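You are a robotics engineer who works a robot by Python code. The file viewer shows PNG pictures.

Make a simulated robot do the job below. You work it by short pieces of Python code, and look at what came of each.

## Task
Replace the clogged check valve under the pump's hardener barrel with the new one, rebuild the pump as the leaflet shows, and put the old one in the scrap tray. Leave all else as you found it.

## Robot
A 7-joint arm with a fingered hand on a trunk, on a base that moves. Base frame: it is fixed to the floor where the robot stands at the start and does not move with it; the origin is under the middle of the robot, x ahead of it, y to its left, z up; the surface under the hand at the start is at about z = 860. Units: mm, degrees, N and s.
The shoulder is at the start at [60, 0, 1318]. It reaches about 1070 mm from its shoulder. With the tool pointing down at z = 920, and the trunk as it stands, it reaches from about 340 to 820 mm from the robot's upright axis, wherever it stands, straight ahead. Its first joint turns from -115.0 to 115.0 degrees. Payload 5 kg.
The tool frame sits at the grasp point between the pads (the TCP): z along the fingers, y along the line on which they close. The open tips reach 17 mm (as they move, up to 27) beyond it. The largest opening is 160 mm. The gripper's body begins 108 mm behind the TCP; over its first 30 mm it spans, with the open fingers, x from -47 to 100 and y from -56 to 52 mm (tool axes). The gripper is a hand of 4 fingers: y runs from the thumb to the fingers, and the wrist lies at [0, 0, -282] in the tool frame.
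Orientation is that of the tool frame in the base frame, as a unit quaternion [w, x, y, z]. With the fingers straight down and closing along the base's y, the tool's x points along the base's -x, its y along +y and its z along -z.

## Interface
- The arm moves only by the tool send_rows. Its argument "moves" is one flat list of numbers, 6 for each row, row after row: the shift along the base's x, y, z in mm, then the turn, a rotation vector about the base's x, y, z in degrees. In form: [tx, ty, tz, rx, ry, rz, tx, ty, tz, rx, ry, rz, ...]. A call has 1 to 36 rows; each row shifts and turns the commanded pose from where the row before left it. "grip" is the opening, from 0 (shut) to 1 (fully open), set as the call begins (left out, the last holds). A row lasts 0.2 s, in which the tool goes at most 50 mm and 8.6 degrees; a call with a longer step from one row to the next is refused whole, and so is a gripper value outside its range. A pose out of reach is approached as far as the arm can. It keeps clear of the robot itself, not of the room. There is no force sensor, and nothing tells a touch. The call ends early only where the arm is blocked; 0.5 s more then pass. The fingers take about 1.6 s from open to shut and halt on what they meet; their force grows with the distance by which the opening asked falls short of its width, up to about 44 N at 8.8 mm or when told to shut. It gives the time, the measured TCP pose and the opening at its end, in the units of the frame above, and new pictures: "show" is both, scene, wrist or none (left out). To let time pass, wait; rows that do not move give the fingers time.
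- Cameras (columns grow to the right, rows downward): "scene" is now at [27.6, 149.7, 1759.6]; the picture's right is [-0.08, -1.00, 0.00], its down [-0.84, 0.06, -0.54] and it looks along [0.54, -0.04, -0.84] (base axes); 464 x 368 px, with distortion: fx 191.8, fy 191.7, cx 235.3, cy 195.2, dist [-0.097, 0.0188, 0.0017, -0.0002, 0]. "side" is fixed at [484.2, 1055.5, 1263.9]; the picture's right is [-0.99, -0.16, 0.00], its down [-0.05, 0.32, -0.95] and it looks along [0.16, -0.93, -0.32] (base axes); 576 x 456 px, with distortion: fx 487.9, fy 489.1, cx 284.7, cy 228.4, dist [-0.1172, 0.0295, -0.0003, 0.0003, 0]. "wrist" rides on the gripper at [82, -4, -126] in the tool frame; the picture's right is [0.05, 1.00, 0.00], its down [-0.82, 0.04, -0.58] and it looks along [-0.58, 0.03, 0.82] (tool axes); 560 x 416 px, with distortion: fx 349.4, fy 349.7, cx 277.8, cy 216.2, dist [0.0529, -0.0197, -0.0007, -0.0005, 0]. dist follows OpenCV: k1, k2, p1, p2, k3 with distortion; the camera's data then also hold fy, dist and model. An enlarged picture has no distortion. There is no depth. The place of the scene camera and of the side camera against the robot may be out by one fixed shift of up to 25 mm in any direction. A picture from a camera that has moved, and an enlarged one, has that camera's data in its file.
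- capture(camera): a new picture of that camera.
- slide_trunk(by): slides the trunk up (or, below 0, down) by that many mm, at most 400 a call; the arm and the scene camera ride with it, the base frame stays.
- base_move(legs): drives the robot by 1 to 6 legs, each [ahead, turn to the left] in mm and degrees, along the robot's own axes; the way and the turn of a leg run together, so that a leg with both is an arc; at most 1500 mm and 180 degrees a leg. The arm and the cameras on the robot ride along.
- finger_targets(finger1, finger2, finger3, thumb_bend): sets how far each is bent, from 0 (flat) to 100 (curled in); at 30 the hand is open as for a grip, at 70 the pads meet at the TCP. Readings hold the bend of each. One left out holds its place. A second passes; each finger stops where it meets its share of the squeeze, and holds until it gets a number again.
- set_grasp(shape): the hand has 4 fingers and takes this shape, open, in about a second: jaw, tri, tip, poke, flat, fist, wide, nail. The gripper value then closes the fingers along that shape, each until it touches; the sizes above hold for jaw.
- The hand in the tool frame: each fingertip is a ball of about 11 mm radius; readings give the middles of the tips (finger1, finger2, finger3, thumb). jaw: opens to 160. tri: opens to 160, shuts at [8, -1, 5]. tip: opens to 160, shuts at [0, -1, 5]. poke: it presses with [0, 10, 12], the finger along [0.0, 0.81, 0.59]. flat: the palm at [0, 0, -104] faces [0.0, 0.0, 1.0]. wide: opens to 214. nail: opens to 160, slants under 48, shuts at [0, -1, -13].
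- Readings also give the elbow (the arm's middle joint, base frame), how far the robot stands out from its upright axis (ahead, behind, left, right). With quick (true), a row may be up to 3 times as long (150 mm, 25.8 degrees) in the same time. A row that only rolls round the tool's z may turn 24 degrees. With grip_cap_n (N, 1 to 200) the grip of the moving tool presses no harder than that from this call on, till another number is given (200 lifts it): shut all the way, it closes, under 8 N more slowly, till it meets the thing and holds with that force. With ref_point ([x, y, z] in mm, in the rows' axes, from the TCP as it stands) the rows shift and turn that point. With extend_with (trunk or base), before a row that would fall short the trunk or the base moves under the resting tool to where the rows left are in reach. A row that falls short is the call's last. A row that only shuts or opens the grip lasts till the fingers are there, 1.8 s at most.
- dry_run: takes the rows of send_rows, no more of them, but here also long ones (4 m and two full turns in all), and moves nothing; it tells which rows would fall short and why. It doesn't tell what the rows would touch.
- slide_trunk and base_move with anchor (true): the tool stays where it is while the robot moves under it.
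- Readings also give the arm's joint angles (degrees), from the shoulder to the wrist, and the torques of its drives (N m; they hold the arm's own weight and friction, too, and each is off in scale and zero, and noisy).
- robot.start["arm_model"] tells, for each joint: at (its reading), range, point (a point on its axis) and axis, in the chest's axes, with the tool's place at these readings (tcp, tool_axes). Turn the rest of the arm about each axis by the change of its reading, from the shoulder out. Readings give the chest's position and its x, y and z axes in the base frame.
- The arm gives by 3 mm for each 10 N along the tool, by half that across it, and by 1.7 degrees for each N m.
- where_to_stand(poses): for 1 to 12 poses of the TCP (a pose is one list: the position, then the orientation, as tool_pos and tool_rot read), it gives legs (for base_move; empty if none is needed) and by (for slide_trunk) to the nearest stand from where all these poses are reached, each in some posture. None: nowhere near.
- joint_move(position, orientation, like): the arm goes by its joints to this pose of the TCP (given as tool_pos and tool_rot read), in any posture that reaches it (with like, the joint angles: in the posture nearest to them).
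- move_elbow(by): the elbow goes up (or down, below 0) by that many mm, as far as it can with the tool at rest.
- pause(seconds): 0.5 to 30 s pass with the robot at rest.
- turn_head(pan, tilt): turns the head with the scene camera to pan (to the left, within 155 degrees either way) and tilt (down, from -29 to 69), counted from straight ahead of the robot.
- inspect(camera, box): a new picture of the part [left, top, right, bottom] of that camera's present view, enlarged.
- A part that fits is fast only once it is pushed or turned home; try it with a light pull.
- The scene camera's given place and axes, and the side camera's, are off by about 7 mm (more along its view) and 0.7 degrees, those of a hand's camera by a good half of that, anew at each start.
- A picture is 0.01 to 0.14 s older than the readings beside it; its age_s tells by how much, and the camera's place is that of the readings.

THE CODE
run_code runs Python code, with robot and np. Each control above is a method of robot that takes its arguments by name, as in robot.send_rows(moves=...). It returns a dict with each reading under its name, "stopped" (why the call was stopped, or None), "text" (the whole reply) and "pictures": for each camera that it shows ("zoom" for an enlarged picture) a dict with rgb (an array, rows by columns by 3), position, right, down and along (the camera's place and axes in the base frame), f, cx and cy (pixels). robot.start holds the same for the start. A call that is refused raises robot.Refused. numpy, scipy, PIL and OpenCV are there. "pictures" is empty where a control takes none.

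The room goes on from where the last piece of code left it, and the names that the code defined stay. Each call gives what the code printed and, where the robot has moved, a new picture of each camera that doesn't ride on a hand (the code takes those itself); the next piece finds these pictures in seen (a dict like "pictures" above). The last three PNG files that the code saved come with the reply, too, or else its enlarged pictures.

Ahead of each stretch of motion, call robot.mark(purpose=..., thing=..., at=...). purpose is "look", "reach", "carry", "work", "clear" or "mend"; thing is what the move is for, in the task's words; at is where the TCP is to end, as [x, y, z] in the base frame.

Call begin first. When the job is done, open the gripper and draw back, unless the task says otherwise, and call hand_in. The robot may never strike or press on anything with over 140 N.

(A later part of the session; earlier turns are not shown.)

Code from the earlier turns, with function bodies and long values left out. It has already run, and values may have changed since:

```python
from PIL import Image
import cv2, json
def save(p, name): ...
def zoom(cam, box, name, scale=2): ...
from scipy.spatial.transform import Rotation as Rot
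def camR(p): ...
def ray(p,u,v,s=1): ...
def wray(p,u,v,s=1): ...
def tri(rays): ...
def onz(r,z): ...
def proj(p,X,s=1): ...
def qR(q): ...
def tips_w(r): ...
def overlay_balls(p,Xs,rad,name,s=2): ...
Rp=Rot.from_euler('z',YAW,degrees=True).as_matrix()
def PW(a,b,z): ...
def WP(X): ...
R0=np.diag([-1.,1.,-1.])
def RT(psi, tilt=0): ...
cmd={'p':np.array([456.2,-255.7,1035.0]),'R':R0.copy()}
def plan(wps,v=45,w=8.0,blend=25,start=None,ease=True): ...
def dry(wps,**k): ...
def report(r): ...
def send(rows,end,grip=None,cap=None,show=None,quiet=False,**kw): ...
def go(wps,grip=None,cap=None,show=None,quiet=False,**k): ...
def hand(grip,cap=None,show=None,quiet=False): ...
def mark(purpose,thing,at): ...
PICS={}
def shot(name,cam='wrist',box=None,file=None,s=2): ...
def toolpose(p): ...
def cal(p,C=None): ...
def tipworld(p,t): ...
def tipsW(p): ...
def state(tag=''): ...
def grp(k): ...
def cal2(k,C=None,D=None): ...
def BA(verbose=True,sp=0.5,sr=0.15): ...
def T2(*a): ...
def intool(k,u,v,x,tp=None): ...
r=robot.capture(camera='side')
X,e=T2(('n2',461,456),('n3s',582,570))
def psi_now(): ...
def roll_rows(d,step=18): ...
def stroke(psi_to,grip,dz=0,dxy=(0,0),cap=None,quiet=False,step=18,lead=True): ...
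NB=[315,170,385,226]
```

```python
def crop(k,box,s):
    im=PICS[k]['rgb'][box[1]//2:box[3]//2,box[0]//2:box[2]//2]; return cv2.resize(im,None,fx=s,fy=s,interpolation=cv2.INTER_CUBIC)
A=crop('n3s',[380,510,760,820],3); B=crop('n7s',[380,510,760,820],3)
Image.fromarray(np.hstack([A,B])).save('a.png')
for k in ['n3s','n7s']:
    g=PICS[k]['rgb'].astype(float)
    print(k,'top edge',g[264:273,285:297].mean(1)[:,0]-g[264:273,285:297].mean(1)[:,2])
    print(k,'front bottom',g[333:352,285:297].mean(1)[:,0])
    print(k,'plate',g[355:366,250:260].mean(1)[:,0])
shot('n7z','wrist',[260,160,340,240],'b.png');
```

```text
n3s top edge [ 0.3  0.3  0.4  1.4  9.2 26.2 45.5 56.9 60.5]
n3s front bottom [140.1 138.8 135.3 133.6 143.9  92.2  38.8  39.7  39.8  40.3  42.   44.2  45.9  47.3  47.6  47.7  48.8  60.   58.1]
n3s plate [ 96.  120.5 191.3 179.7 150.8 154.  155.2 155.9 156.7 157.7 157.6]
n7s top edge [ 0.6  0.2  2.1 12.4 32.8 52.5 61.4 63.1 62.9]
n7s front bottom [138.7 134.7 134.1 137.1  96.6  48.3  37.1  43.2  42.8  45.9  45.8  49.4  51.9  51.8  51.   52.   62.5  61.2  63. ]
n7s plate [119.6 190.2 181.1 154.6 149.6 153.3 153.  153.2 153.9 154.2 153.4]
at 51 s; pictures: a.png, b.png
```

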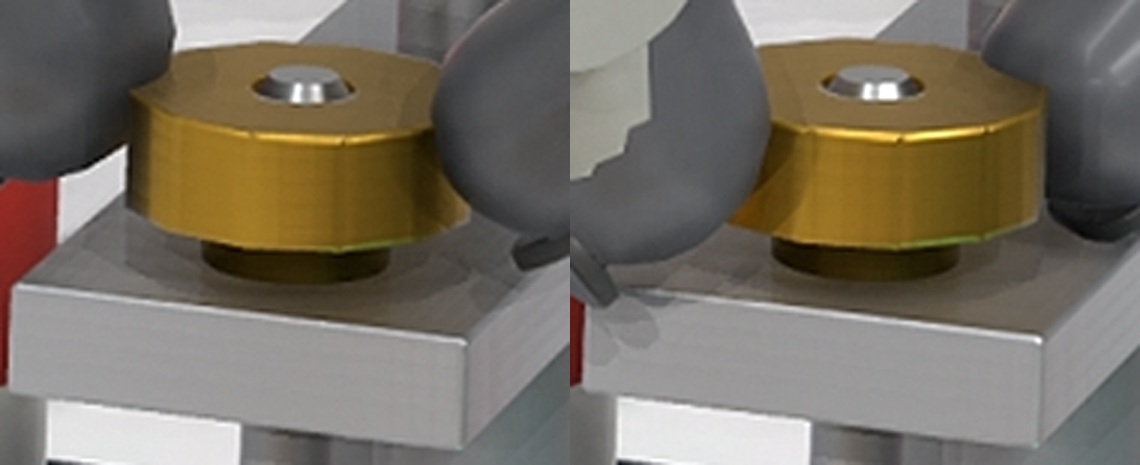

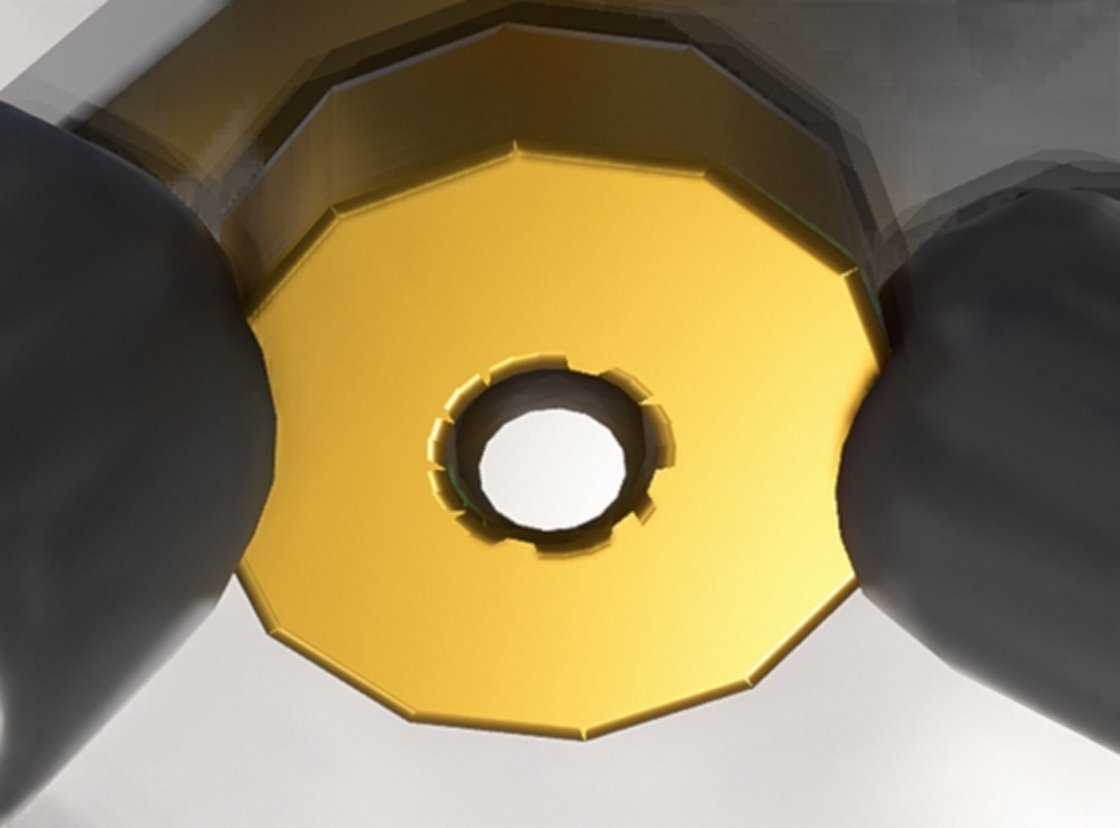

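```python
def stroke(psi_to,grip,z=None,cap=None,quiet=True,step=20,lead=1,xy=None):
    d=psi_to-psi_now(); rows=[np.zeros((lead,6))]
    sh_=np.zeros(3)
    if z is not None: sh_[2]=z-cmd['p'][2]
    if xy is not None: sh_[:2]=(PW(xy[0],xy[1],0)-cmd['p'])[:2]
    f=np.sign(d)*min(abs(d)/2,8.0); n=int(np.ceil(abs(d-2*f)/step))
    mid=np.zeros((n,6)); 
    if n: mid[:,5]=(d-2*f)/n
    rows+=[np.r_[sh_/2,0,0,f][None],mid,np.r_[sh_/2,0,0,f][None]]
    end={'p':cmd['p']+sh_,'R':Rot.from_euler('z',d,degrees=True).as_matrix()@cmd['R']}
    return send(np.vstack(rows),end,grip,cap,None,quiet)
ims=[]
def brief(r): print('t',r['time'],'pump',WP(r['tool_pos']),'dz',round(r['tool_pos'][2]-cmd['p'][2],1),'gap',r['finger_gap'],'f2',r['fingertips'][1],'th',r['fingertips'][3],'tau7',r['joint torques'][6],'q7',r['joint angles'][6])
z=1002.3
for i in range(3):
    z+=0.33
    r=stroke(35,0.235,z=z); brief(r)
    r=stroke(135,0.14,z=z+1.8,lead=2); brief(r)
    shot(f'nL{i}s','side',NB); shot(f'nL{i}','wrist',[260,160,340,240])
    ims.append(np.hstack([crop(f'nL{i}s',[380,480,760,790],3),cv2.resize(PICS[f'nL{i}']['rgb'],(626,465))]))
Image.fromarray(np.vstack(ims)).save('a.png')
```

```text
t 53.7 pump [   4.    89.2 1003.5] dz 0.9 gap 38.7 f2 [-0.1, 28.5, 6.8] th [0.3, -33.7, 4.4] tau7 0.59 q7 -85.6
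t 56.8 pump [  -4.6   89.4 1003.5] dz -0.9 gap 26.2 f2 [0.4, 19.3, 5.1] th [0.1, -24.4, 2.2] tau7 0.31 q7 -170.8
t 59.5 pump [   0.    86.3 1004.9] dz 1.9 gap 38.6 f2 [-0.5, 29.5, 5.8] th [-0.1, -31.3, 3.8] tau7 0.38 q7 -85.1
t 62.4 pump [   1.2   87.5 1004.4] dz -0.4 gap 26.1 f2 [0.4, 21.2, 6.0] th [0.3, -24.4, 3.1] tau7 0.46 q7 -171.2
t 65.2 pump [   0.3   87.7 1003.5] dz 0.2 gap 38.3 f2 [-0.3, 29.1, 6.6] th [-0.4, -30.8, 4.1] tau7 0.42 q7 -84.9
t 68.1 pump [   0.6   87.6 1004.3] dz -0.8 gap 24.9 f2 [-0.4, 21.2, 5.4] th [0.2, -24.2, 4.2] tau7 0.44 q7 -171.0
at 68 s; pictures: scene, side, a.png
```

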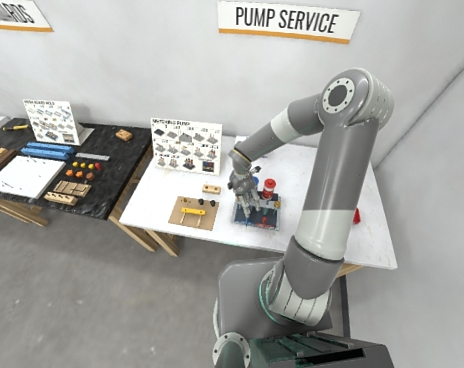

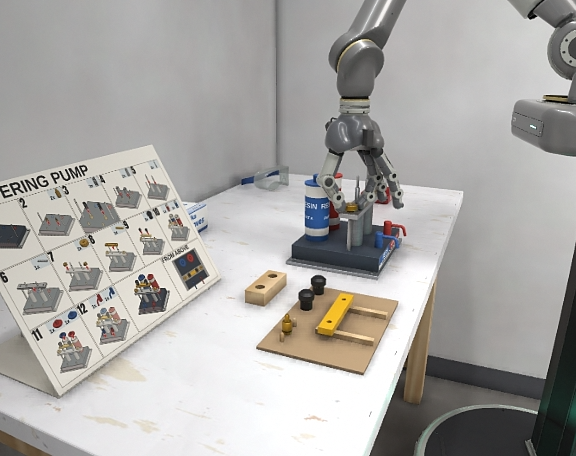

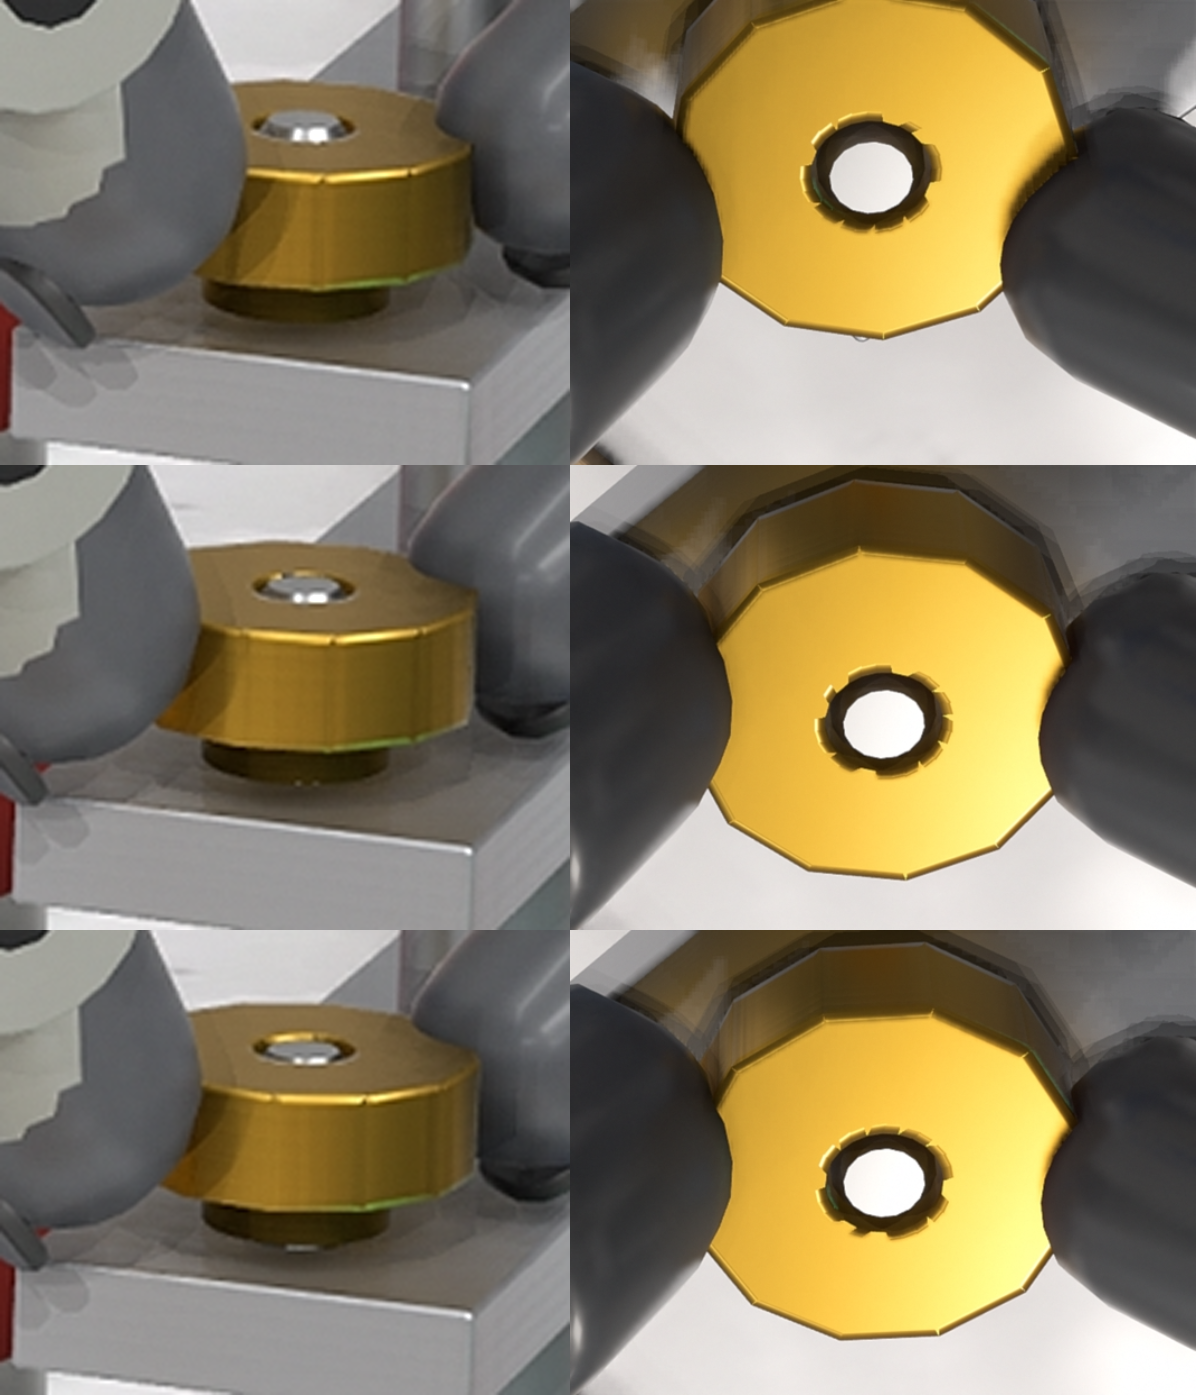

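```python
def nut_top(k):
    g=PICS[k]['rgb'].astype(float); d=g[225:275,286:296].mean(1); d=d[:,0]-d[:,2]
    i=np.argmax(d>30); return 225+i-1+(30-d[i-1])/(d[i]-d[i-1])
print([round(nut_top(k),2) for k in ['n3s','n7s','nL0s','nL1s','nL2s']])
ims=[]; n0=nut_top('n3s'); tot=400
for i in range(3,6):
    z+=0.33
    r=stroke(34,0.235,z=z,step=15); brief(r)
    r=stroke(132,0.14,z=z+2.0,lead=2,step=14); brief(r); tot+=98
    shot(f'nL{i}s','side',NB); shot(f'nL{i}','wrist',[260,160,340,240])
    rise=(n0-nut_top(f'nL{i}s'))/3.85; print('turned',tot,'rise',round(rise,2))
    ims.append(np.hstack([crop(f'nL{i}s',[380,480,760,790],3),cv2.resize(PICS[f'nL{i}']['rgb'],(626,465))]))
    if rise>tot/360*1.25+0.6: break
Image.fromarray(np.vstack(ims)).save('a.png')
```

```text
[np.float64(269.21), np.float64(267.84), np.float64(266.59), np.float64(265.48), np.float64(264.22)]
t 71.2 pump [   1.6   88.2 1005.6] dz 2.0 gap 37.6 f2 [0.0, 27.6, 5.9] th [-0.7, -31.0, 3.7] tau7 0.32 q7 -83.4
t 74.2 pump [   1.6   86.8 1004.3] dz -1.3 gap 25.3 f2 [0.1, 22.3, 6.3] th [-0.1, -23.8, 4.2] tau7 0.41 q7 -167.7
turned 498 rise 1.71
t 77.2 pump [   1.4   86.8 1004.4] dz 0.4 gap 36.7 f2 [0.1, 29.4, 6.2] th [0.6, -30.9, 3.5] tau7 0.35 q7 -83.7
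t 80.1 pump [   1.2   86.8 1004.6] dz -1.4 gap 25.7 f2 [-0.2, 21.9, 6.3] th [-0.3, -24.6, 3.8] tau7 0.34 q7 -167.5
turned 596 rise 2.03
t 83.2 pump [   0.    88.  1005.4] dz 1.1 gap 37.1 f2 [0.2, 28.9, 6.0] th [-0.1, -31.8, 5.2] tau7 0.36 q7 -83.0
t 86.1 pump [  -0.2   88.  1005.6] dz -0.7 gap 24.6 f2 [0.1, 22.7, 5.9] th [-0.6, -24.7, 4.2] tau7 0.42 q7 -167.6
turned 694 rise 2.3
at 86 s; pictures: scene, side, a.png
```

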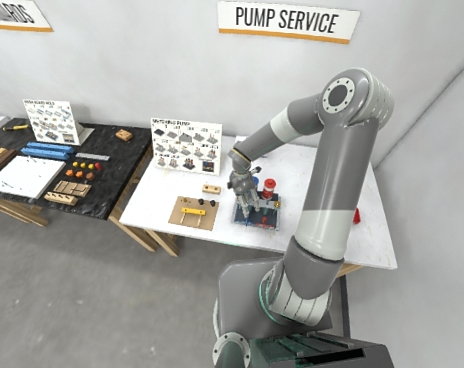

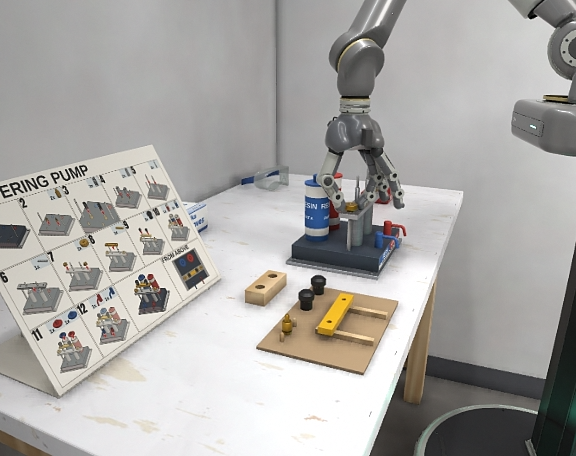

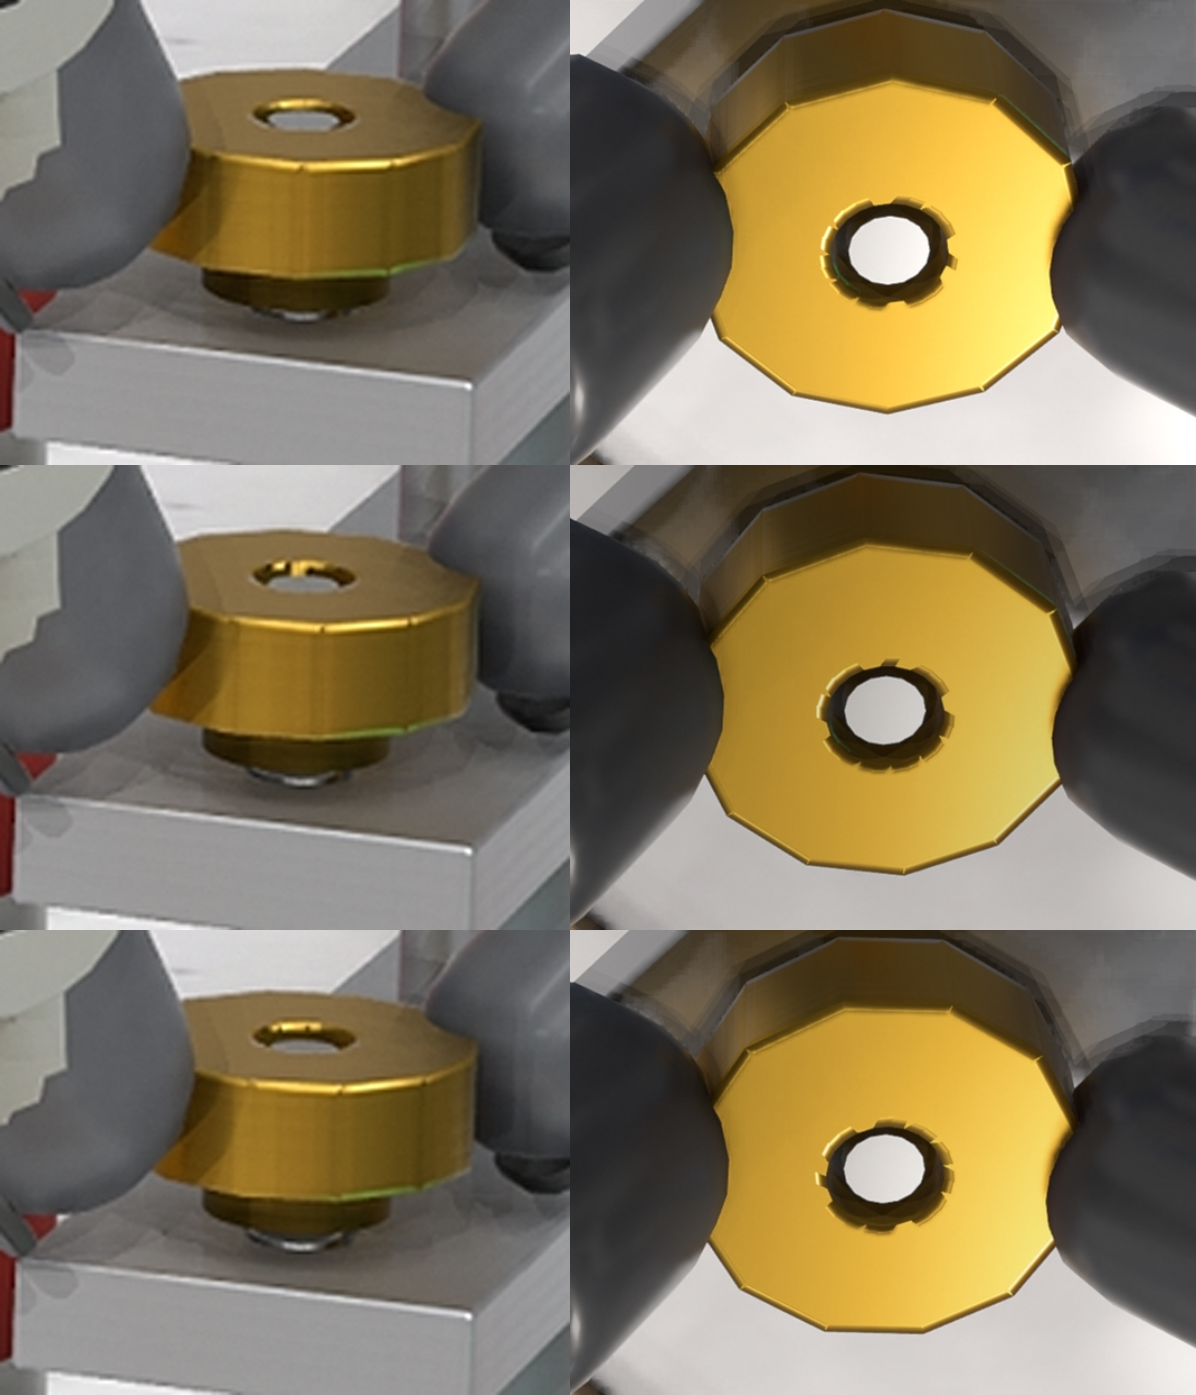

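```python
ims=[]; prev=2.3
for i in range(6,12):
    z+=0.33
    r=stroke(34,0.235,z=z,step=16)
    r=stroke(132,0.14,z=z+2.0,lead=2,step=14); brief(r); tot+=98
    shot(f'nL{i}s','side',NB); shot(f'nL{i}','wrist',[260,160,340,240])
    rise=(n0-nut_top(f'nL{i}s'))/3.85; print('turned',tot,'rise',round(rise,2))
    ims.append(np.hstack([crop(f'nL{i}s',[380,450,760,760],3),cv2.resize(PICS[f'nL{i}']['rgb'],(626,465))]))
    if rise-prev>0.65 or rise-prev<0.12: break
    prev=rise
Image.fromarray(np.vstack(ims[-3:])).save('a.png')
```

```text
t 92.2 pump [  -0.7   86.2 1005.1] dz -1.5 gap 24.2 f2 [-0.1, 21.5, 5.6] th [-0.1, -24.5, 4.5] tau7 0.38 q7 -168.0
turned 792 rise 2.68
t 99.1 pump [   1.1   88.5 1009.1] dz 2.2 gap 23.7 f2 [0.7, 22.4, 5.7] th [-0.2, -23.1, 4.0] tau7 0.42 q7 -168.1
turned 890 rise 3.07
t 106.2 pump [  -0.4   88.  1007.1] dz -0.2 gap 24.5 f2 [0.0, 22.5, 5.8] th [0.6, -24.5, 3.5] tau7 0.47 q7 -167.7
turned 988 rise 3.37
t 112.8 pump [   0.8   86.7 1007.4] dz -0.2 gap 25.2 f2 [0.1, 22.1, 5.8] th [-0.2, -24.5, 3.0] tau7 0.38 q7 -168.2
turned 1086 rise 3.62
t 118.8 pump [   0.6   86.3 1007.6] dz -0.3 gap 25.1 f2 [0.1, 21.4, 6.1] th [0.2, -25.3, 3.2] tau7 0.42 q7 -167.7
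turned 1184 rise 3.98
t 124.9 pump [   0.4   85.5 1008.7] dz 0.4 gap 25.7 f2 [0.5, 20.9, 5.4] th [0.3, -24.9, 2.9] tau7 0.43 q7 -167.9
turned 1282 rise 4.23
at 125 s; pictures: scene, side, a.png
```

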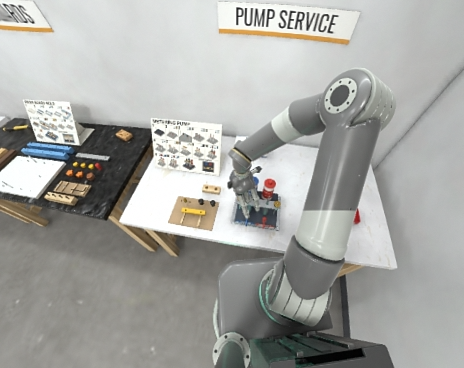

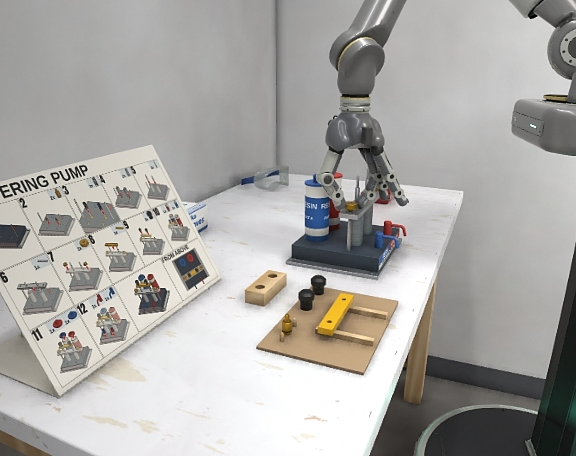

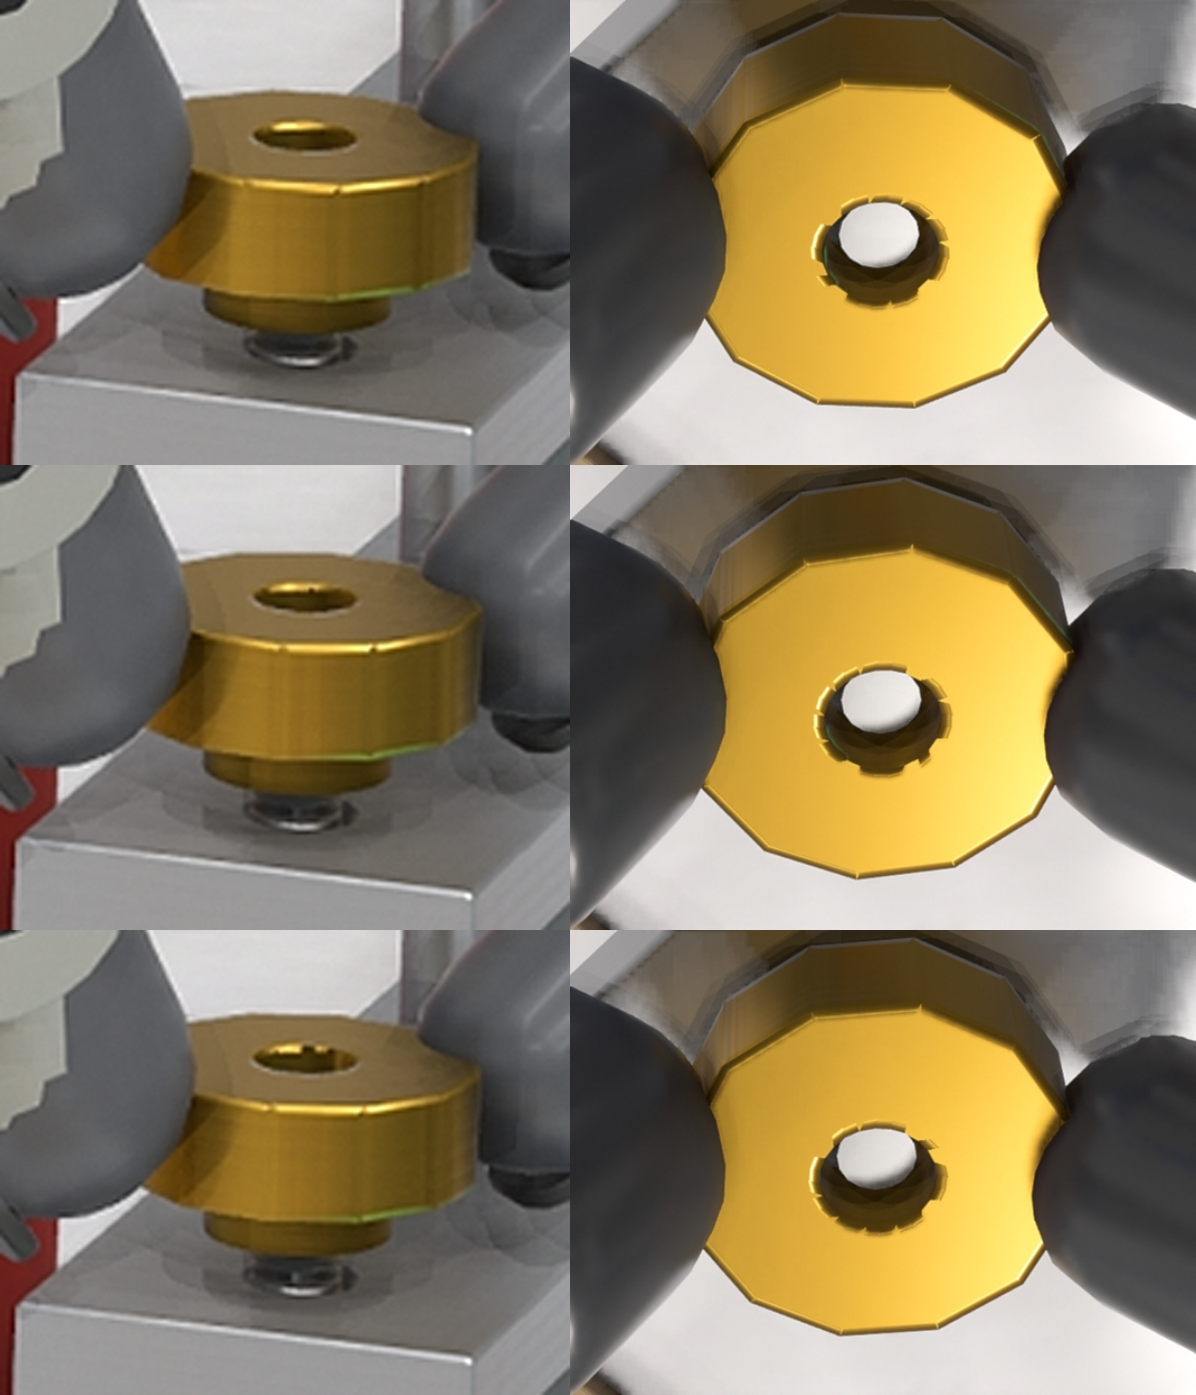

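```python
def nut_top(k,c0=286,r0=190,r1=275):
    g=PICS[k]['rgb'].astype(float); d=g[r0:r1,c0:c0+10].mean(1); d=d[:,0]-d[:,2]
    i=np.argmax(d>30); return r0+i-1+(30-d[i-1])/(d[i]-d[i-1])
ims=[]; prev=4.23
for i in range(12,19):
    z+=0.31
    r=stroke(34,0.235,z=z,step=16)
    r=stroke(132,0.14,z=z+2.0,lead=2,step=14); brief(r); tot+=98
    shot(f'nL{i}s','side',NB); shot(f'nL{i}','wrist',[260,160,340,240])
    rise=(n0-nut_top(f'nL{i}s'))/3.85; print('turned',tot,'rise',round(rise,2))
    ims.append(np.hstack([crop(f'nL{i}s',[380,430,760,740],3),cv2.resize(PICS[f'nL{i}']['rgb'],(626,465))]))
    if rise-prev>0.65 or rise-prev<0.12: break
    prev=rise
Image.fromarray(np.vstack(ims[-3:])).save('a.png')
```

```text
t 131.0 pump [   0.7   86.7 1009.8] dz 1.2 gap 24.9 f2 [0.1, 21.8, 5.8] th [0.1, -24.5, 4.2] tau7 0.39 q7 -167.8
turned 1380 rise 4.64
t 137.1 pump [   1.    86.5 1009.6] dz 0.7 gap 25.8 f2 [-0.1, 21.5, 6.0] th [0.2, -25.0, 3.3] tau7 0.34 q7 -168.0
turned 1478 rise 4.96
t 143.3 pump [   0.7   85.7 1010.1] dz 0.9 gap 26.8 f2 [0.2, 20.8, 5.4] th [0.0, -24.5, 3.2] tau7 0.4 q7 -167.9
turned 1576 rise 6.13
at 143 s; pictures: scene, side, a.png
```

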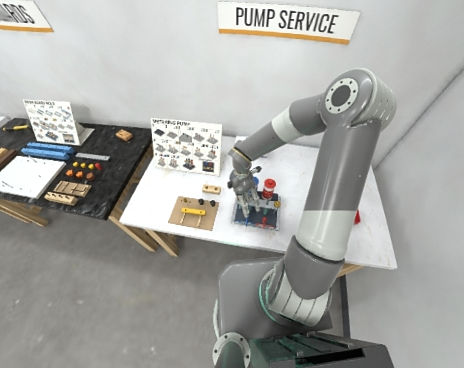

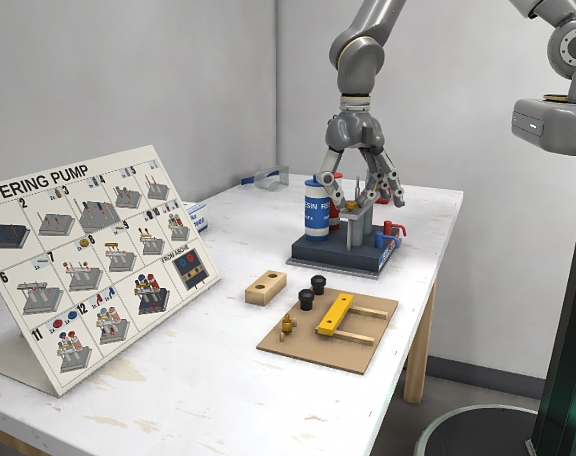

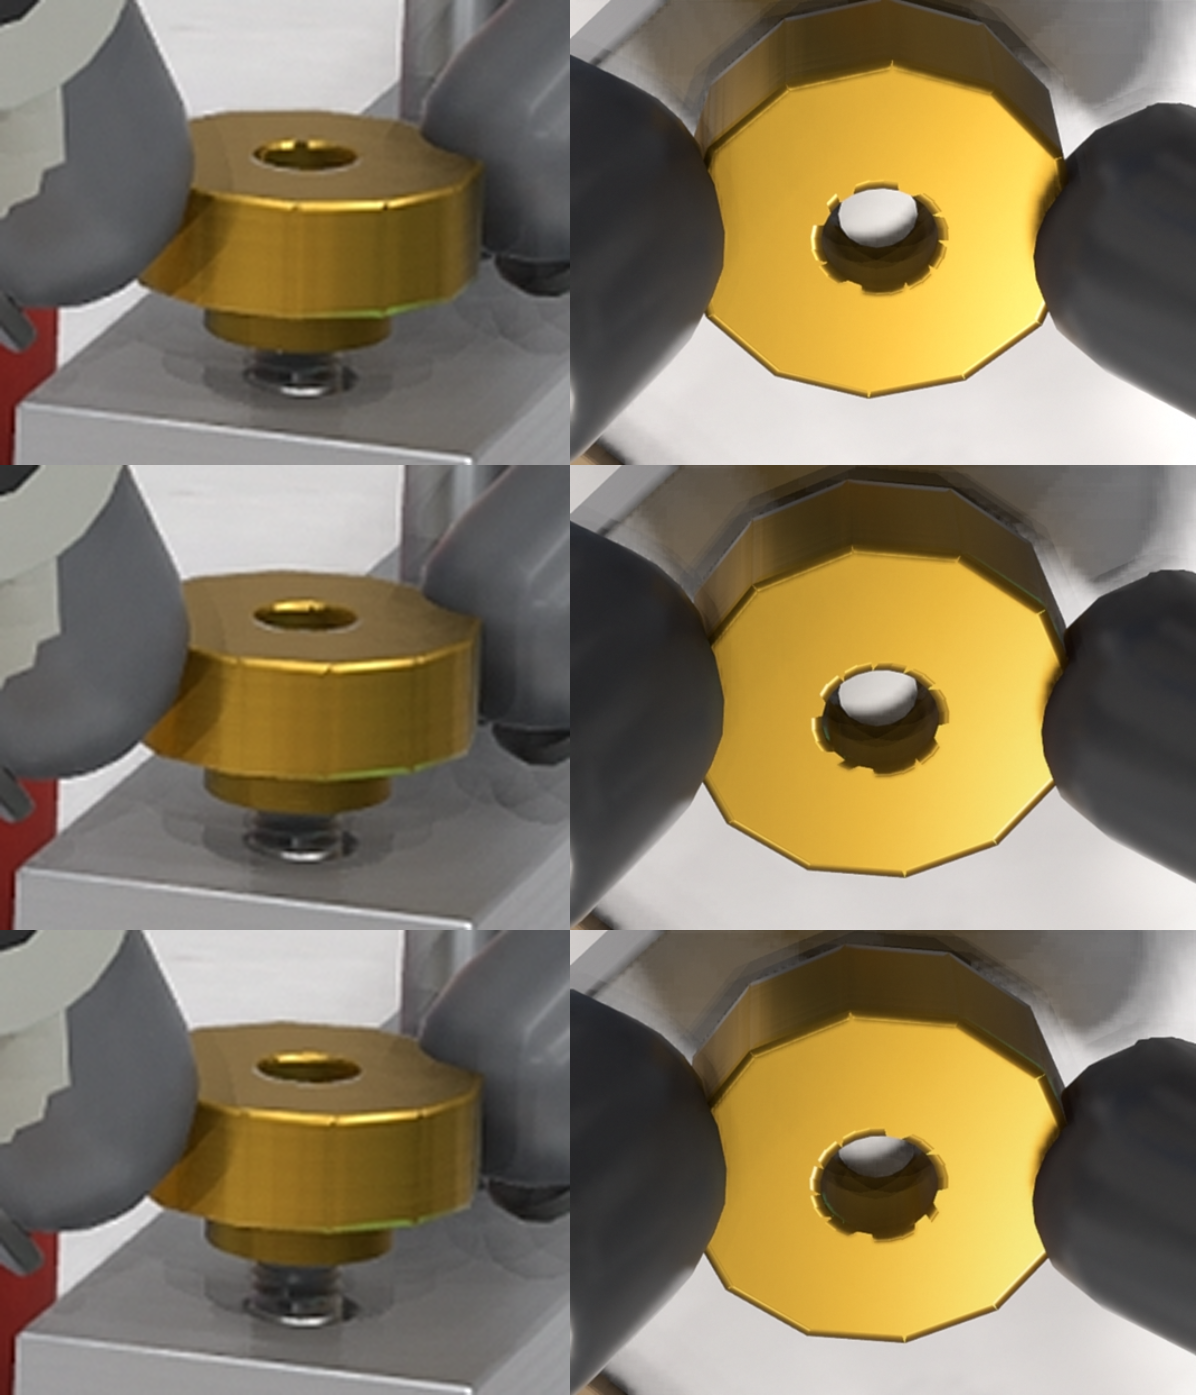

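```python
mark('carry','left brass nut of the pump',PW(-70,168,880))
p=WP(cmd['p'])
go([(PW(p[0],p[1],1026),None)],v=5); shot('nl_up','side',NB,'a.png'); shot('nl_upw','wrist',[200,100,440,280],'b.png');
```

```text
t 144.7 stop None pump [  -0.    87.8 1027. ] err(pump) [-0.2  0.4  1. ] rot [0.11, -0.03, -0.07] gap 26.8
  tips [[29.5, 97.2, 4.6], [0.2, 20.8, 5.4], [-30.0, 94.4, 5.2], [0.0, -24.5, 3.2]] bend [24.0, 65.0, 26.0, 63.0]
  q [28.7, 39.3, 45.3, 121.6, -58.2, 44.4, -169.9] tau [-0.3, -21.03, 5.97, -4.88, 0.19, 0.11, 0.4]
at 145 s; pictures: scene, side, a.png, b.png
```

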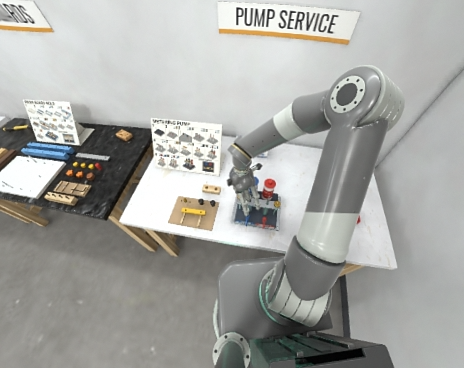

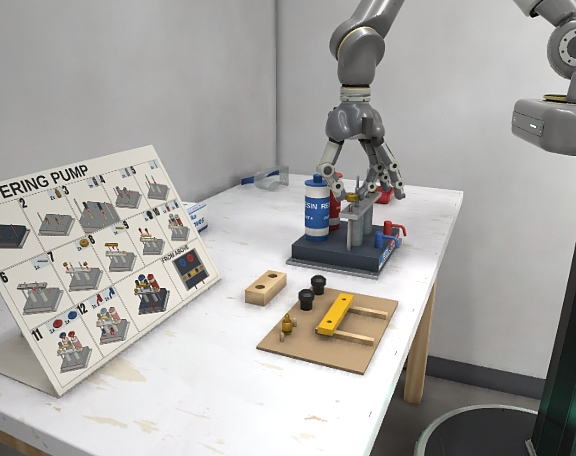

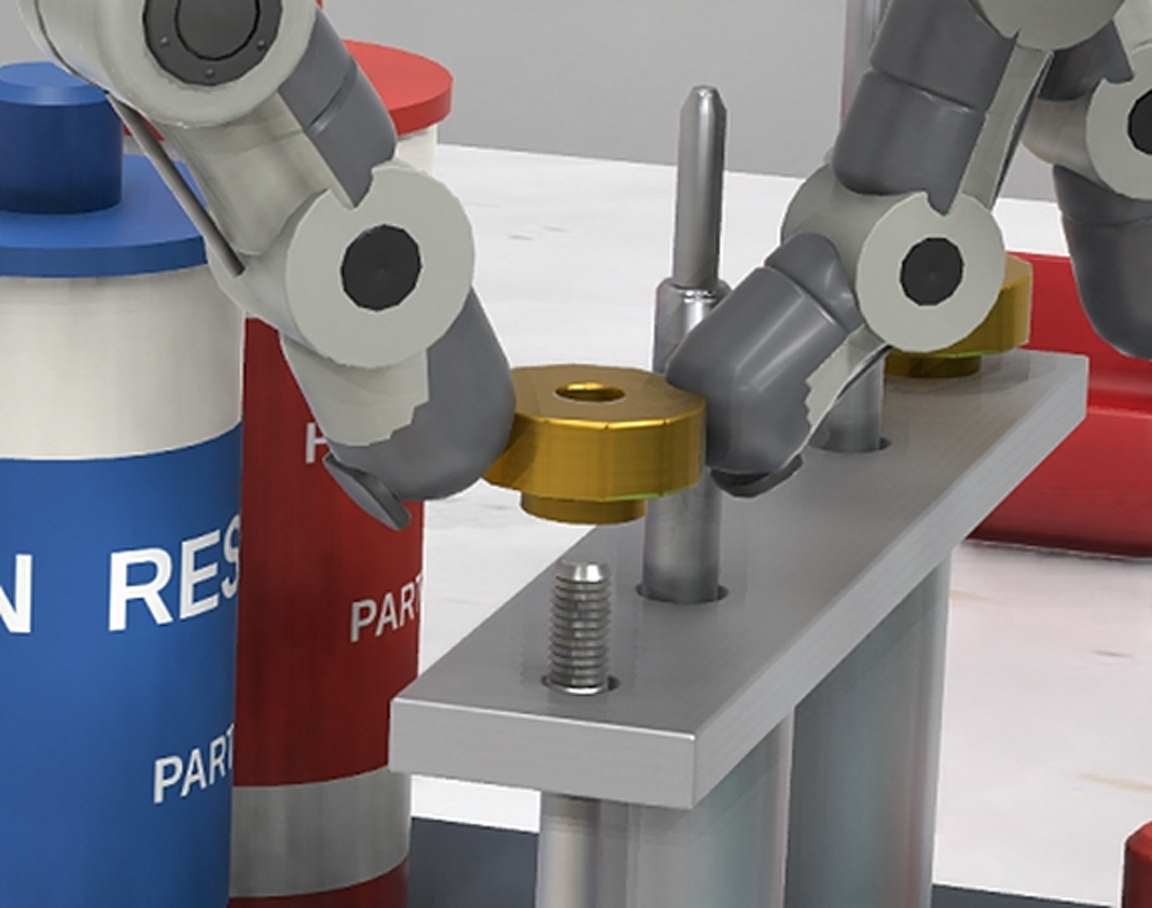

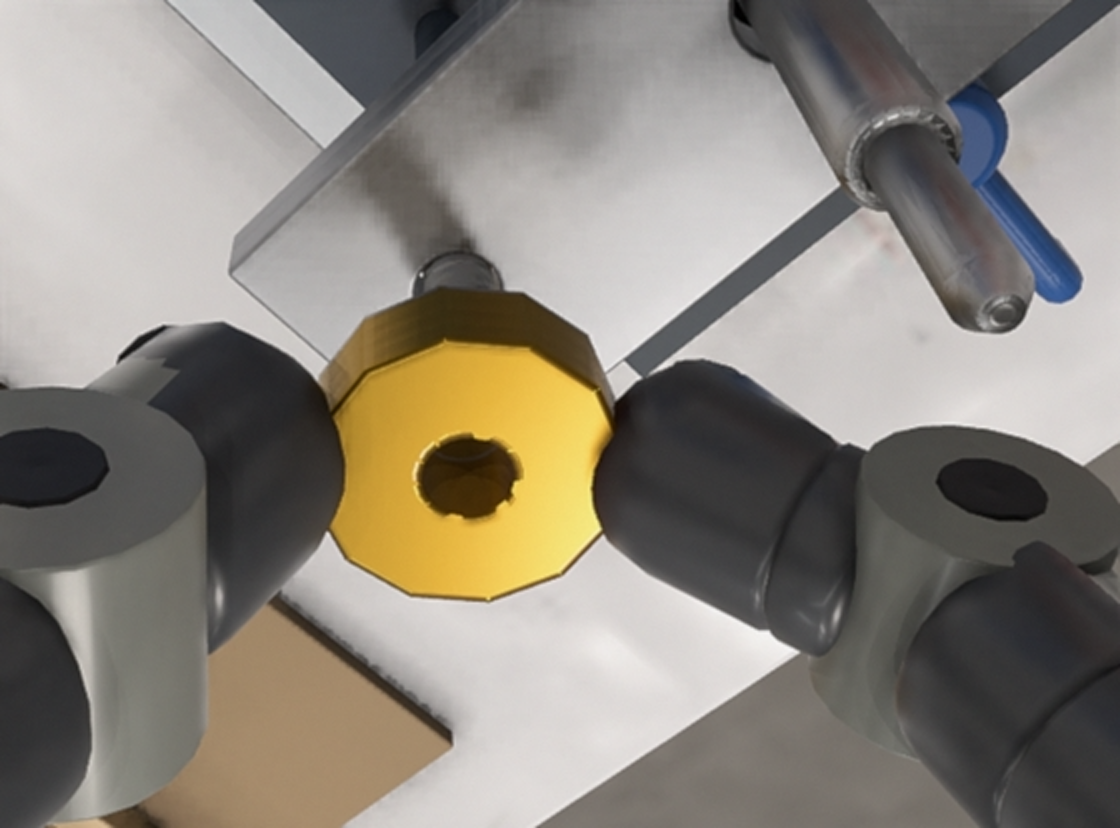

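```python
go([(PW(-25,150,1028),RT(108)),(PW(-70,168,960),RT(90)),(PW(-70,168,885),None,35),(PW(-70,168,879.2),None,4)],blend=[30,30,2])
state(); shot('nlp0','side',[320,230,416,306],'a.png')
mark('clear','left brass nut of the pump',PW(-70,168,950))
hand(0.25); NL_park=dict(cmd)
shot('nlp','wrist',[200,100,440,280],'b.png')
mark('reach','right brass nut of the pump',PW(0,-88,1002.5))
dry([(PW(-70,168,1090),None),(PW(0,-88,1090),RT(32)),(PW(0,-88,1002.5),None),(PW(0,-88,1002.5),RT(110)),(PW(0,-88,1002.5),RT(120)),(PW(0,-88,1002.5),RT(130))])
go([(PW(-70,168,900),None,20),(PW(-62,160,1095),None),(PW(0,-88,1095),RT(45)),(PW(0,-88,1035),RT(36),30)],blend=[5,60,25])
shot('nr0',file='c.png');
```

```text
t 147.1 stop None pump [-69.6 166.  881.1] err(pump) [ 0.4 -2.   1.9] rot [-0.16, -0.02, 0.06] gap 26.8
  tips [[29.5, 97.2, 4.6], [0.2, 20.8, 5.4], [-30.0, 94.4, 5.2], [0.0, -24.5, 3.2]] bend [24.0, 65.0, 26.0, 63.0]
  q [-5.0, 51.8, 20.1, 120.0, -64.2, 21.6, -95.7] tau [-0.03, -25.71, 3.39, -2.03, 0.2, 0.08, 0.38]
 cam-derived TCP [-69.1 166.7 880.9] err [ 0.9 -1.3  1.7] rot [-0.3, -0.16, 0.12]
t 148.5 stop None pump [-70.2 165.6 880.4] err(pump) [-0.2 -2.4  1.2] rot [-0.16, -0.02, 0.06] gap 39.0
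  tips [[30.2, 124.6, -13.9], [-0.3, 30.7, 6.2], [-30.2, 123.4, -12.5], [0.1, -32.1, 4.3]] bend [2.0, 60.0, 2.0, 60.0]
  q [-5.0, 51.7, 20.2, 120.1, -64.2, 21.7, -95.8] tau [-0.44, -24.49, 3.27, -1.52, 0.18, 0.03, 0.41]
6 every row is in reach
fingertips at the last pose, as now bent (base frame): [[359.0, -172.0, 1018.0], [431.0, -105.0, 998.0], [334.0, -117.0, 1017.0], [487.0, -78.0, 1000.0]]
t 151.8 stop None pump [   0.1  -87.7 1035.7] err(pump) [0.1 0.3 0.7] rot [0.0, 0.0, 0.16] gap 40.1
  tips [[30.2, 124.6, -13.9], [-0.3, 30.7, 6.2], [-30.2, 123.4, -12.5], [0.2, -32.9, 3.9]] bend [1.0, 60.0, 2.0, 60.0]
  q [38.0, 27.8, 27.9, 128.6, -35.3, 33.6, -109.1] tau [-0.2, -20.08, 3.26, -4.46, 0.21, -0.1, 0.38]
at 152 s; pictures: scene, side, a.png, b.png, c.png
```

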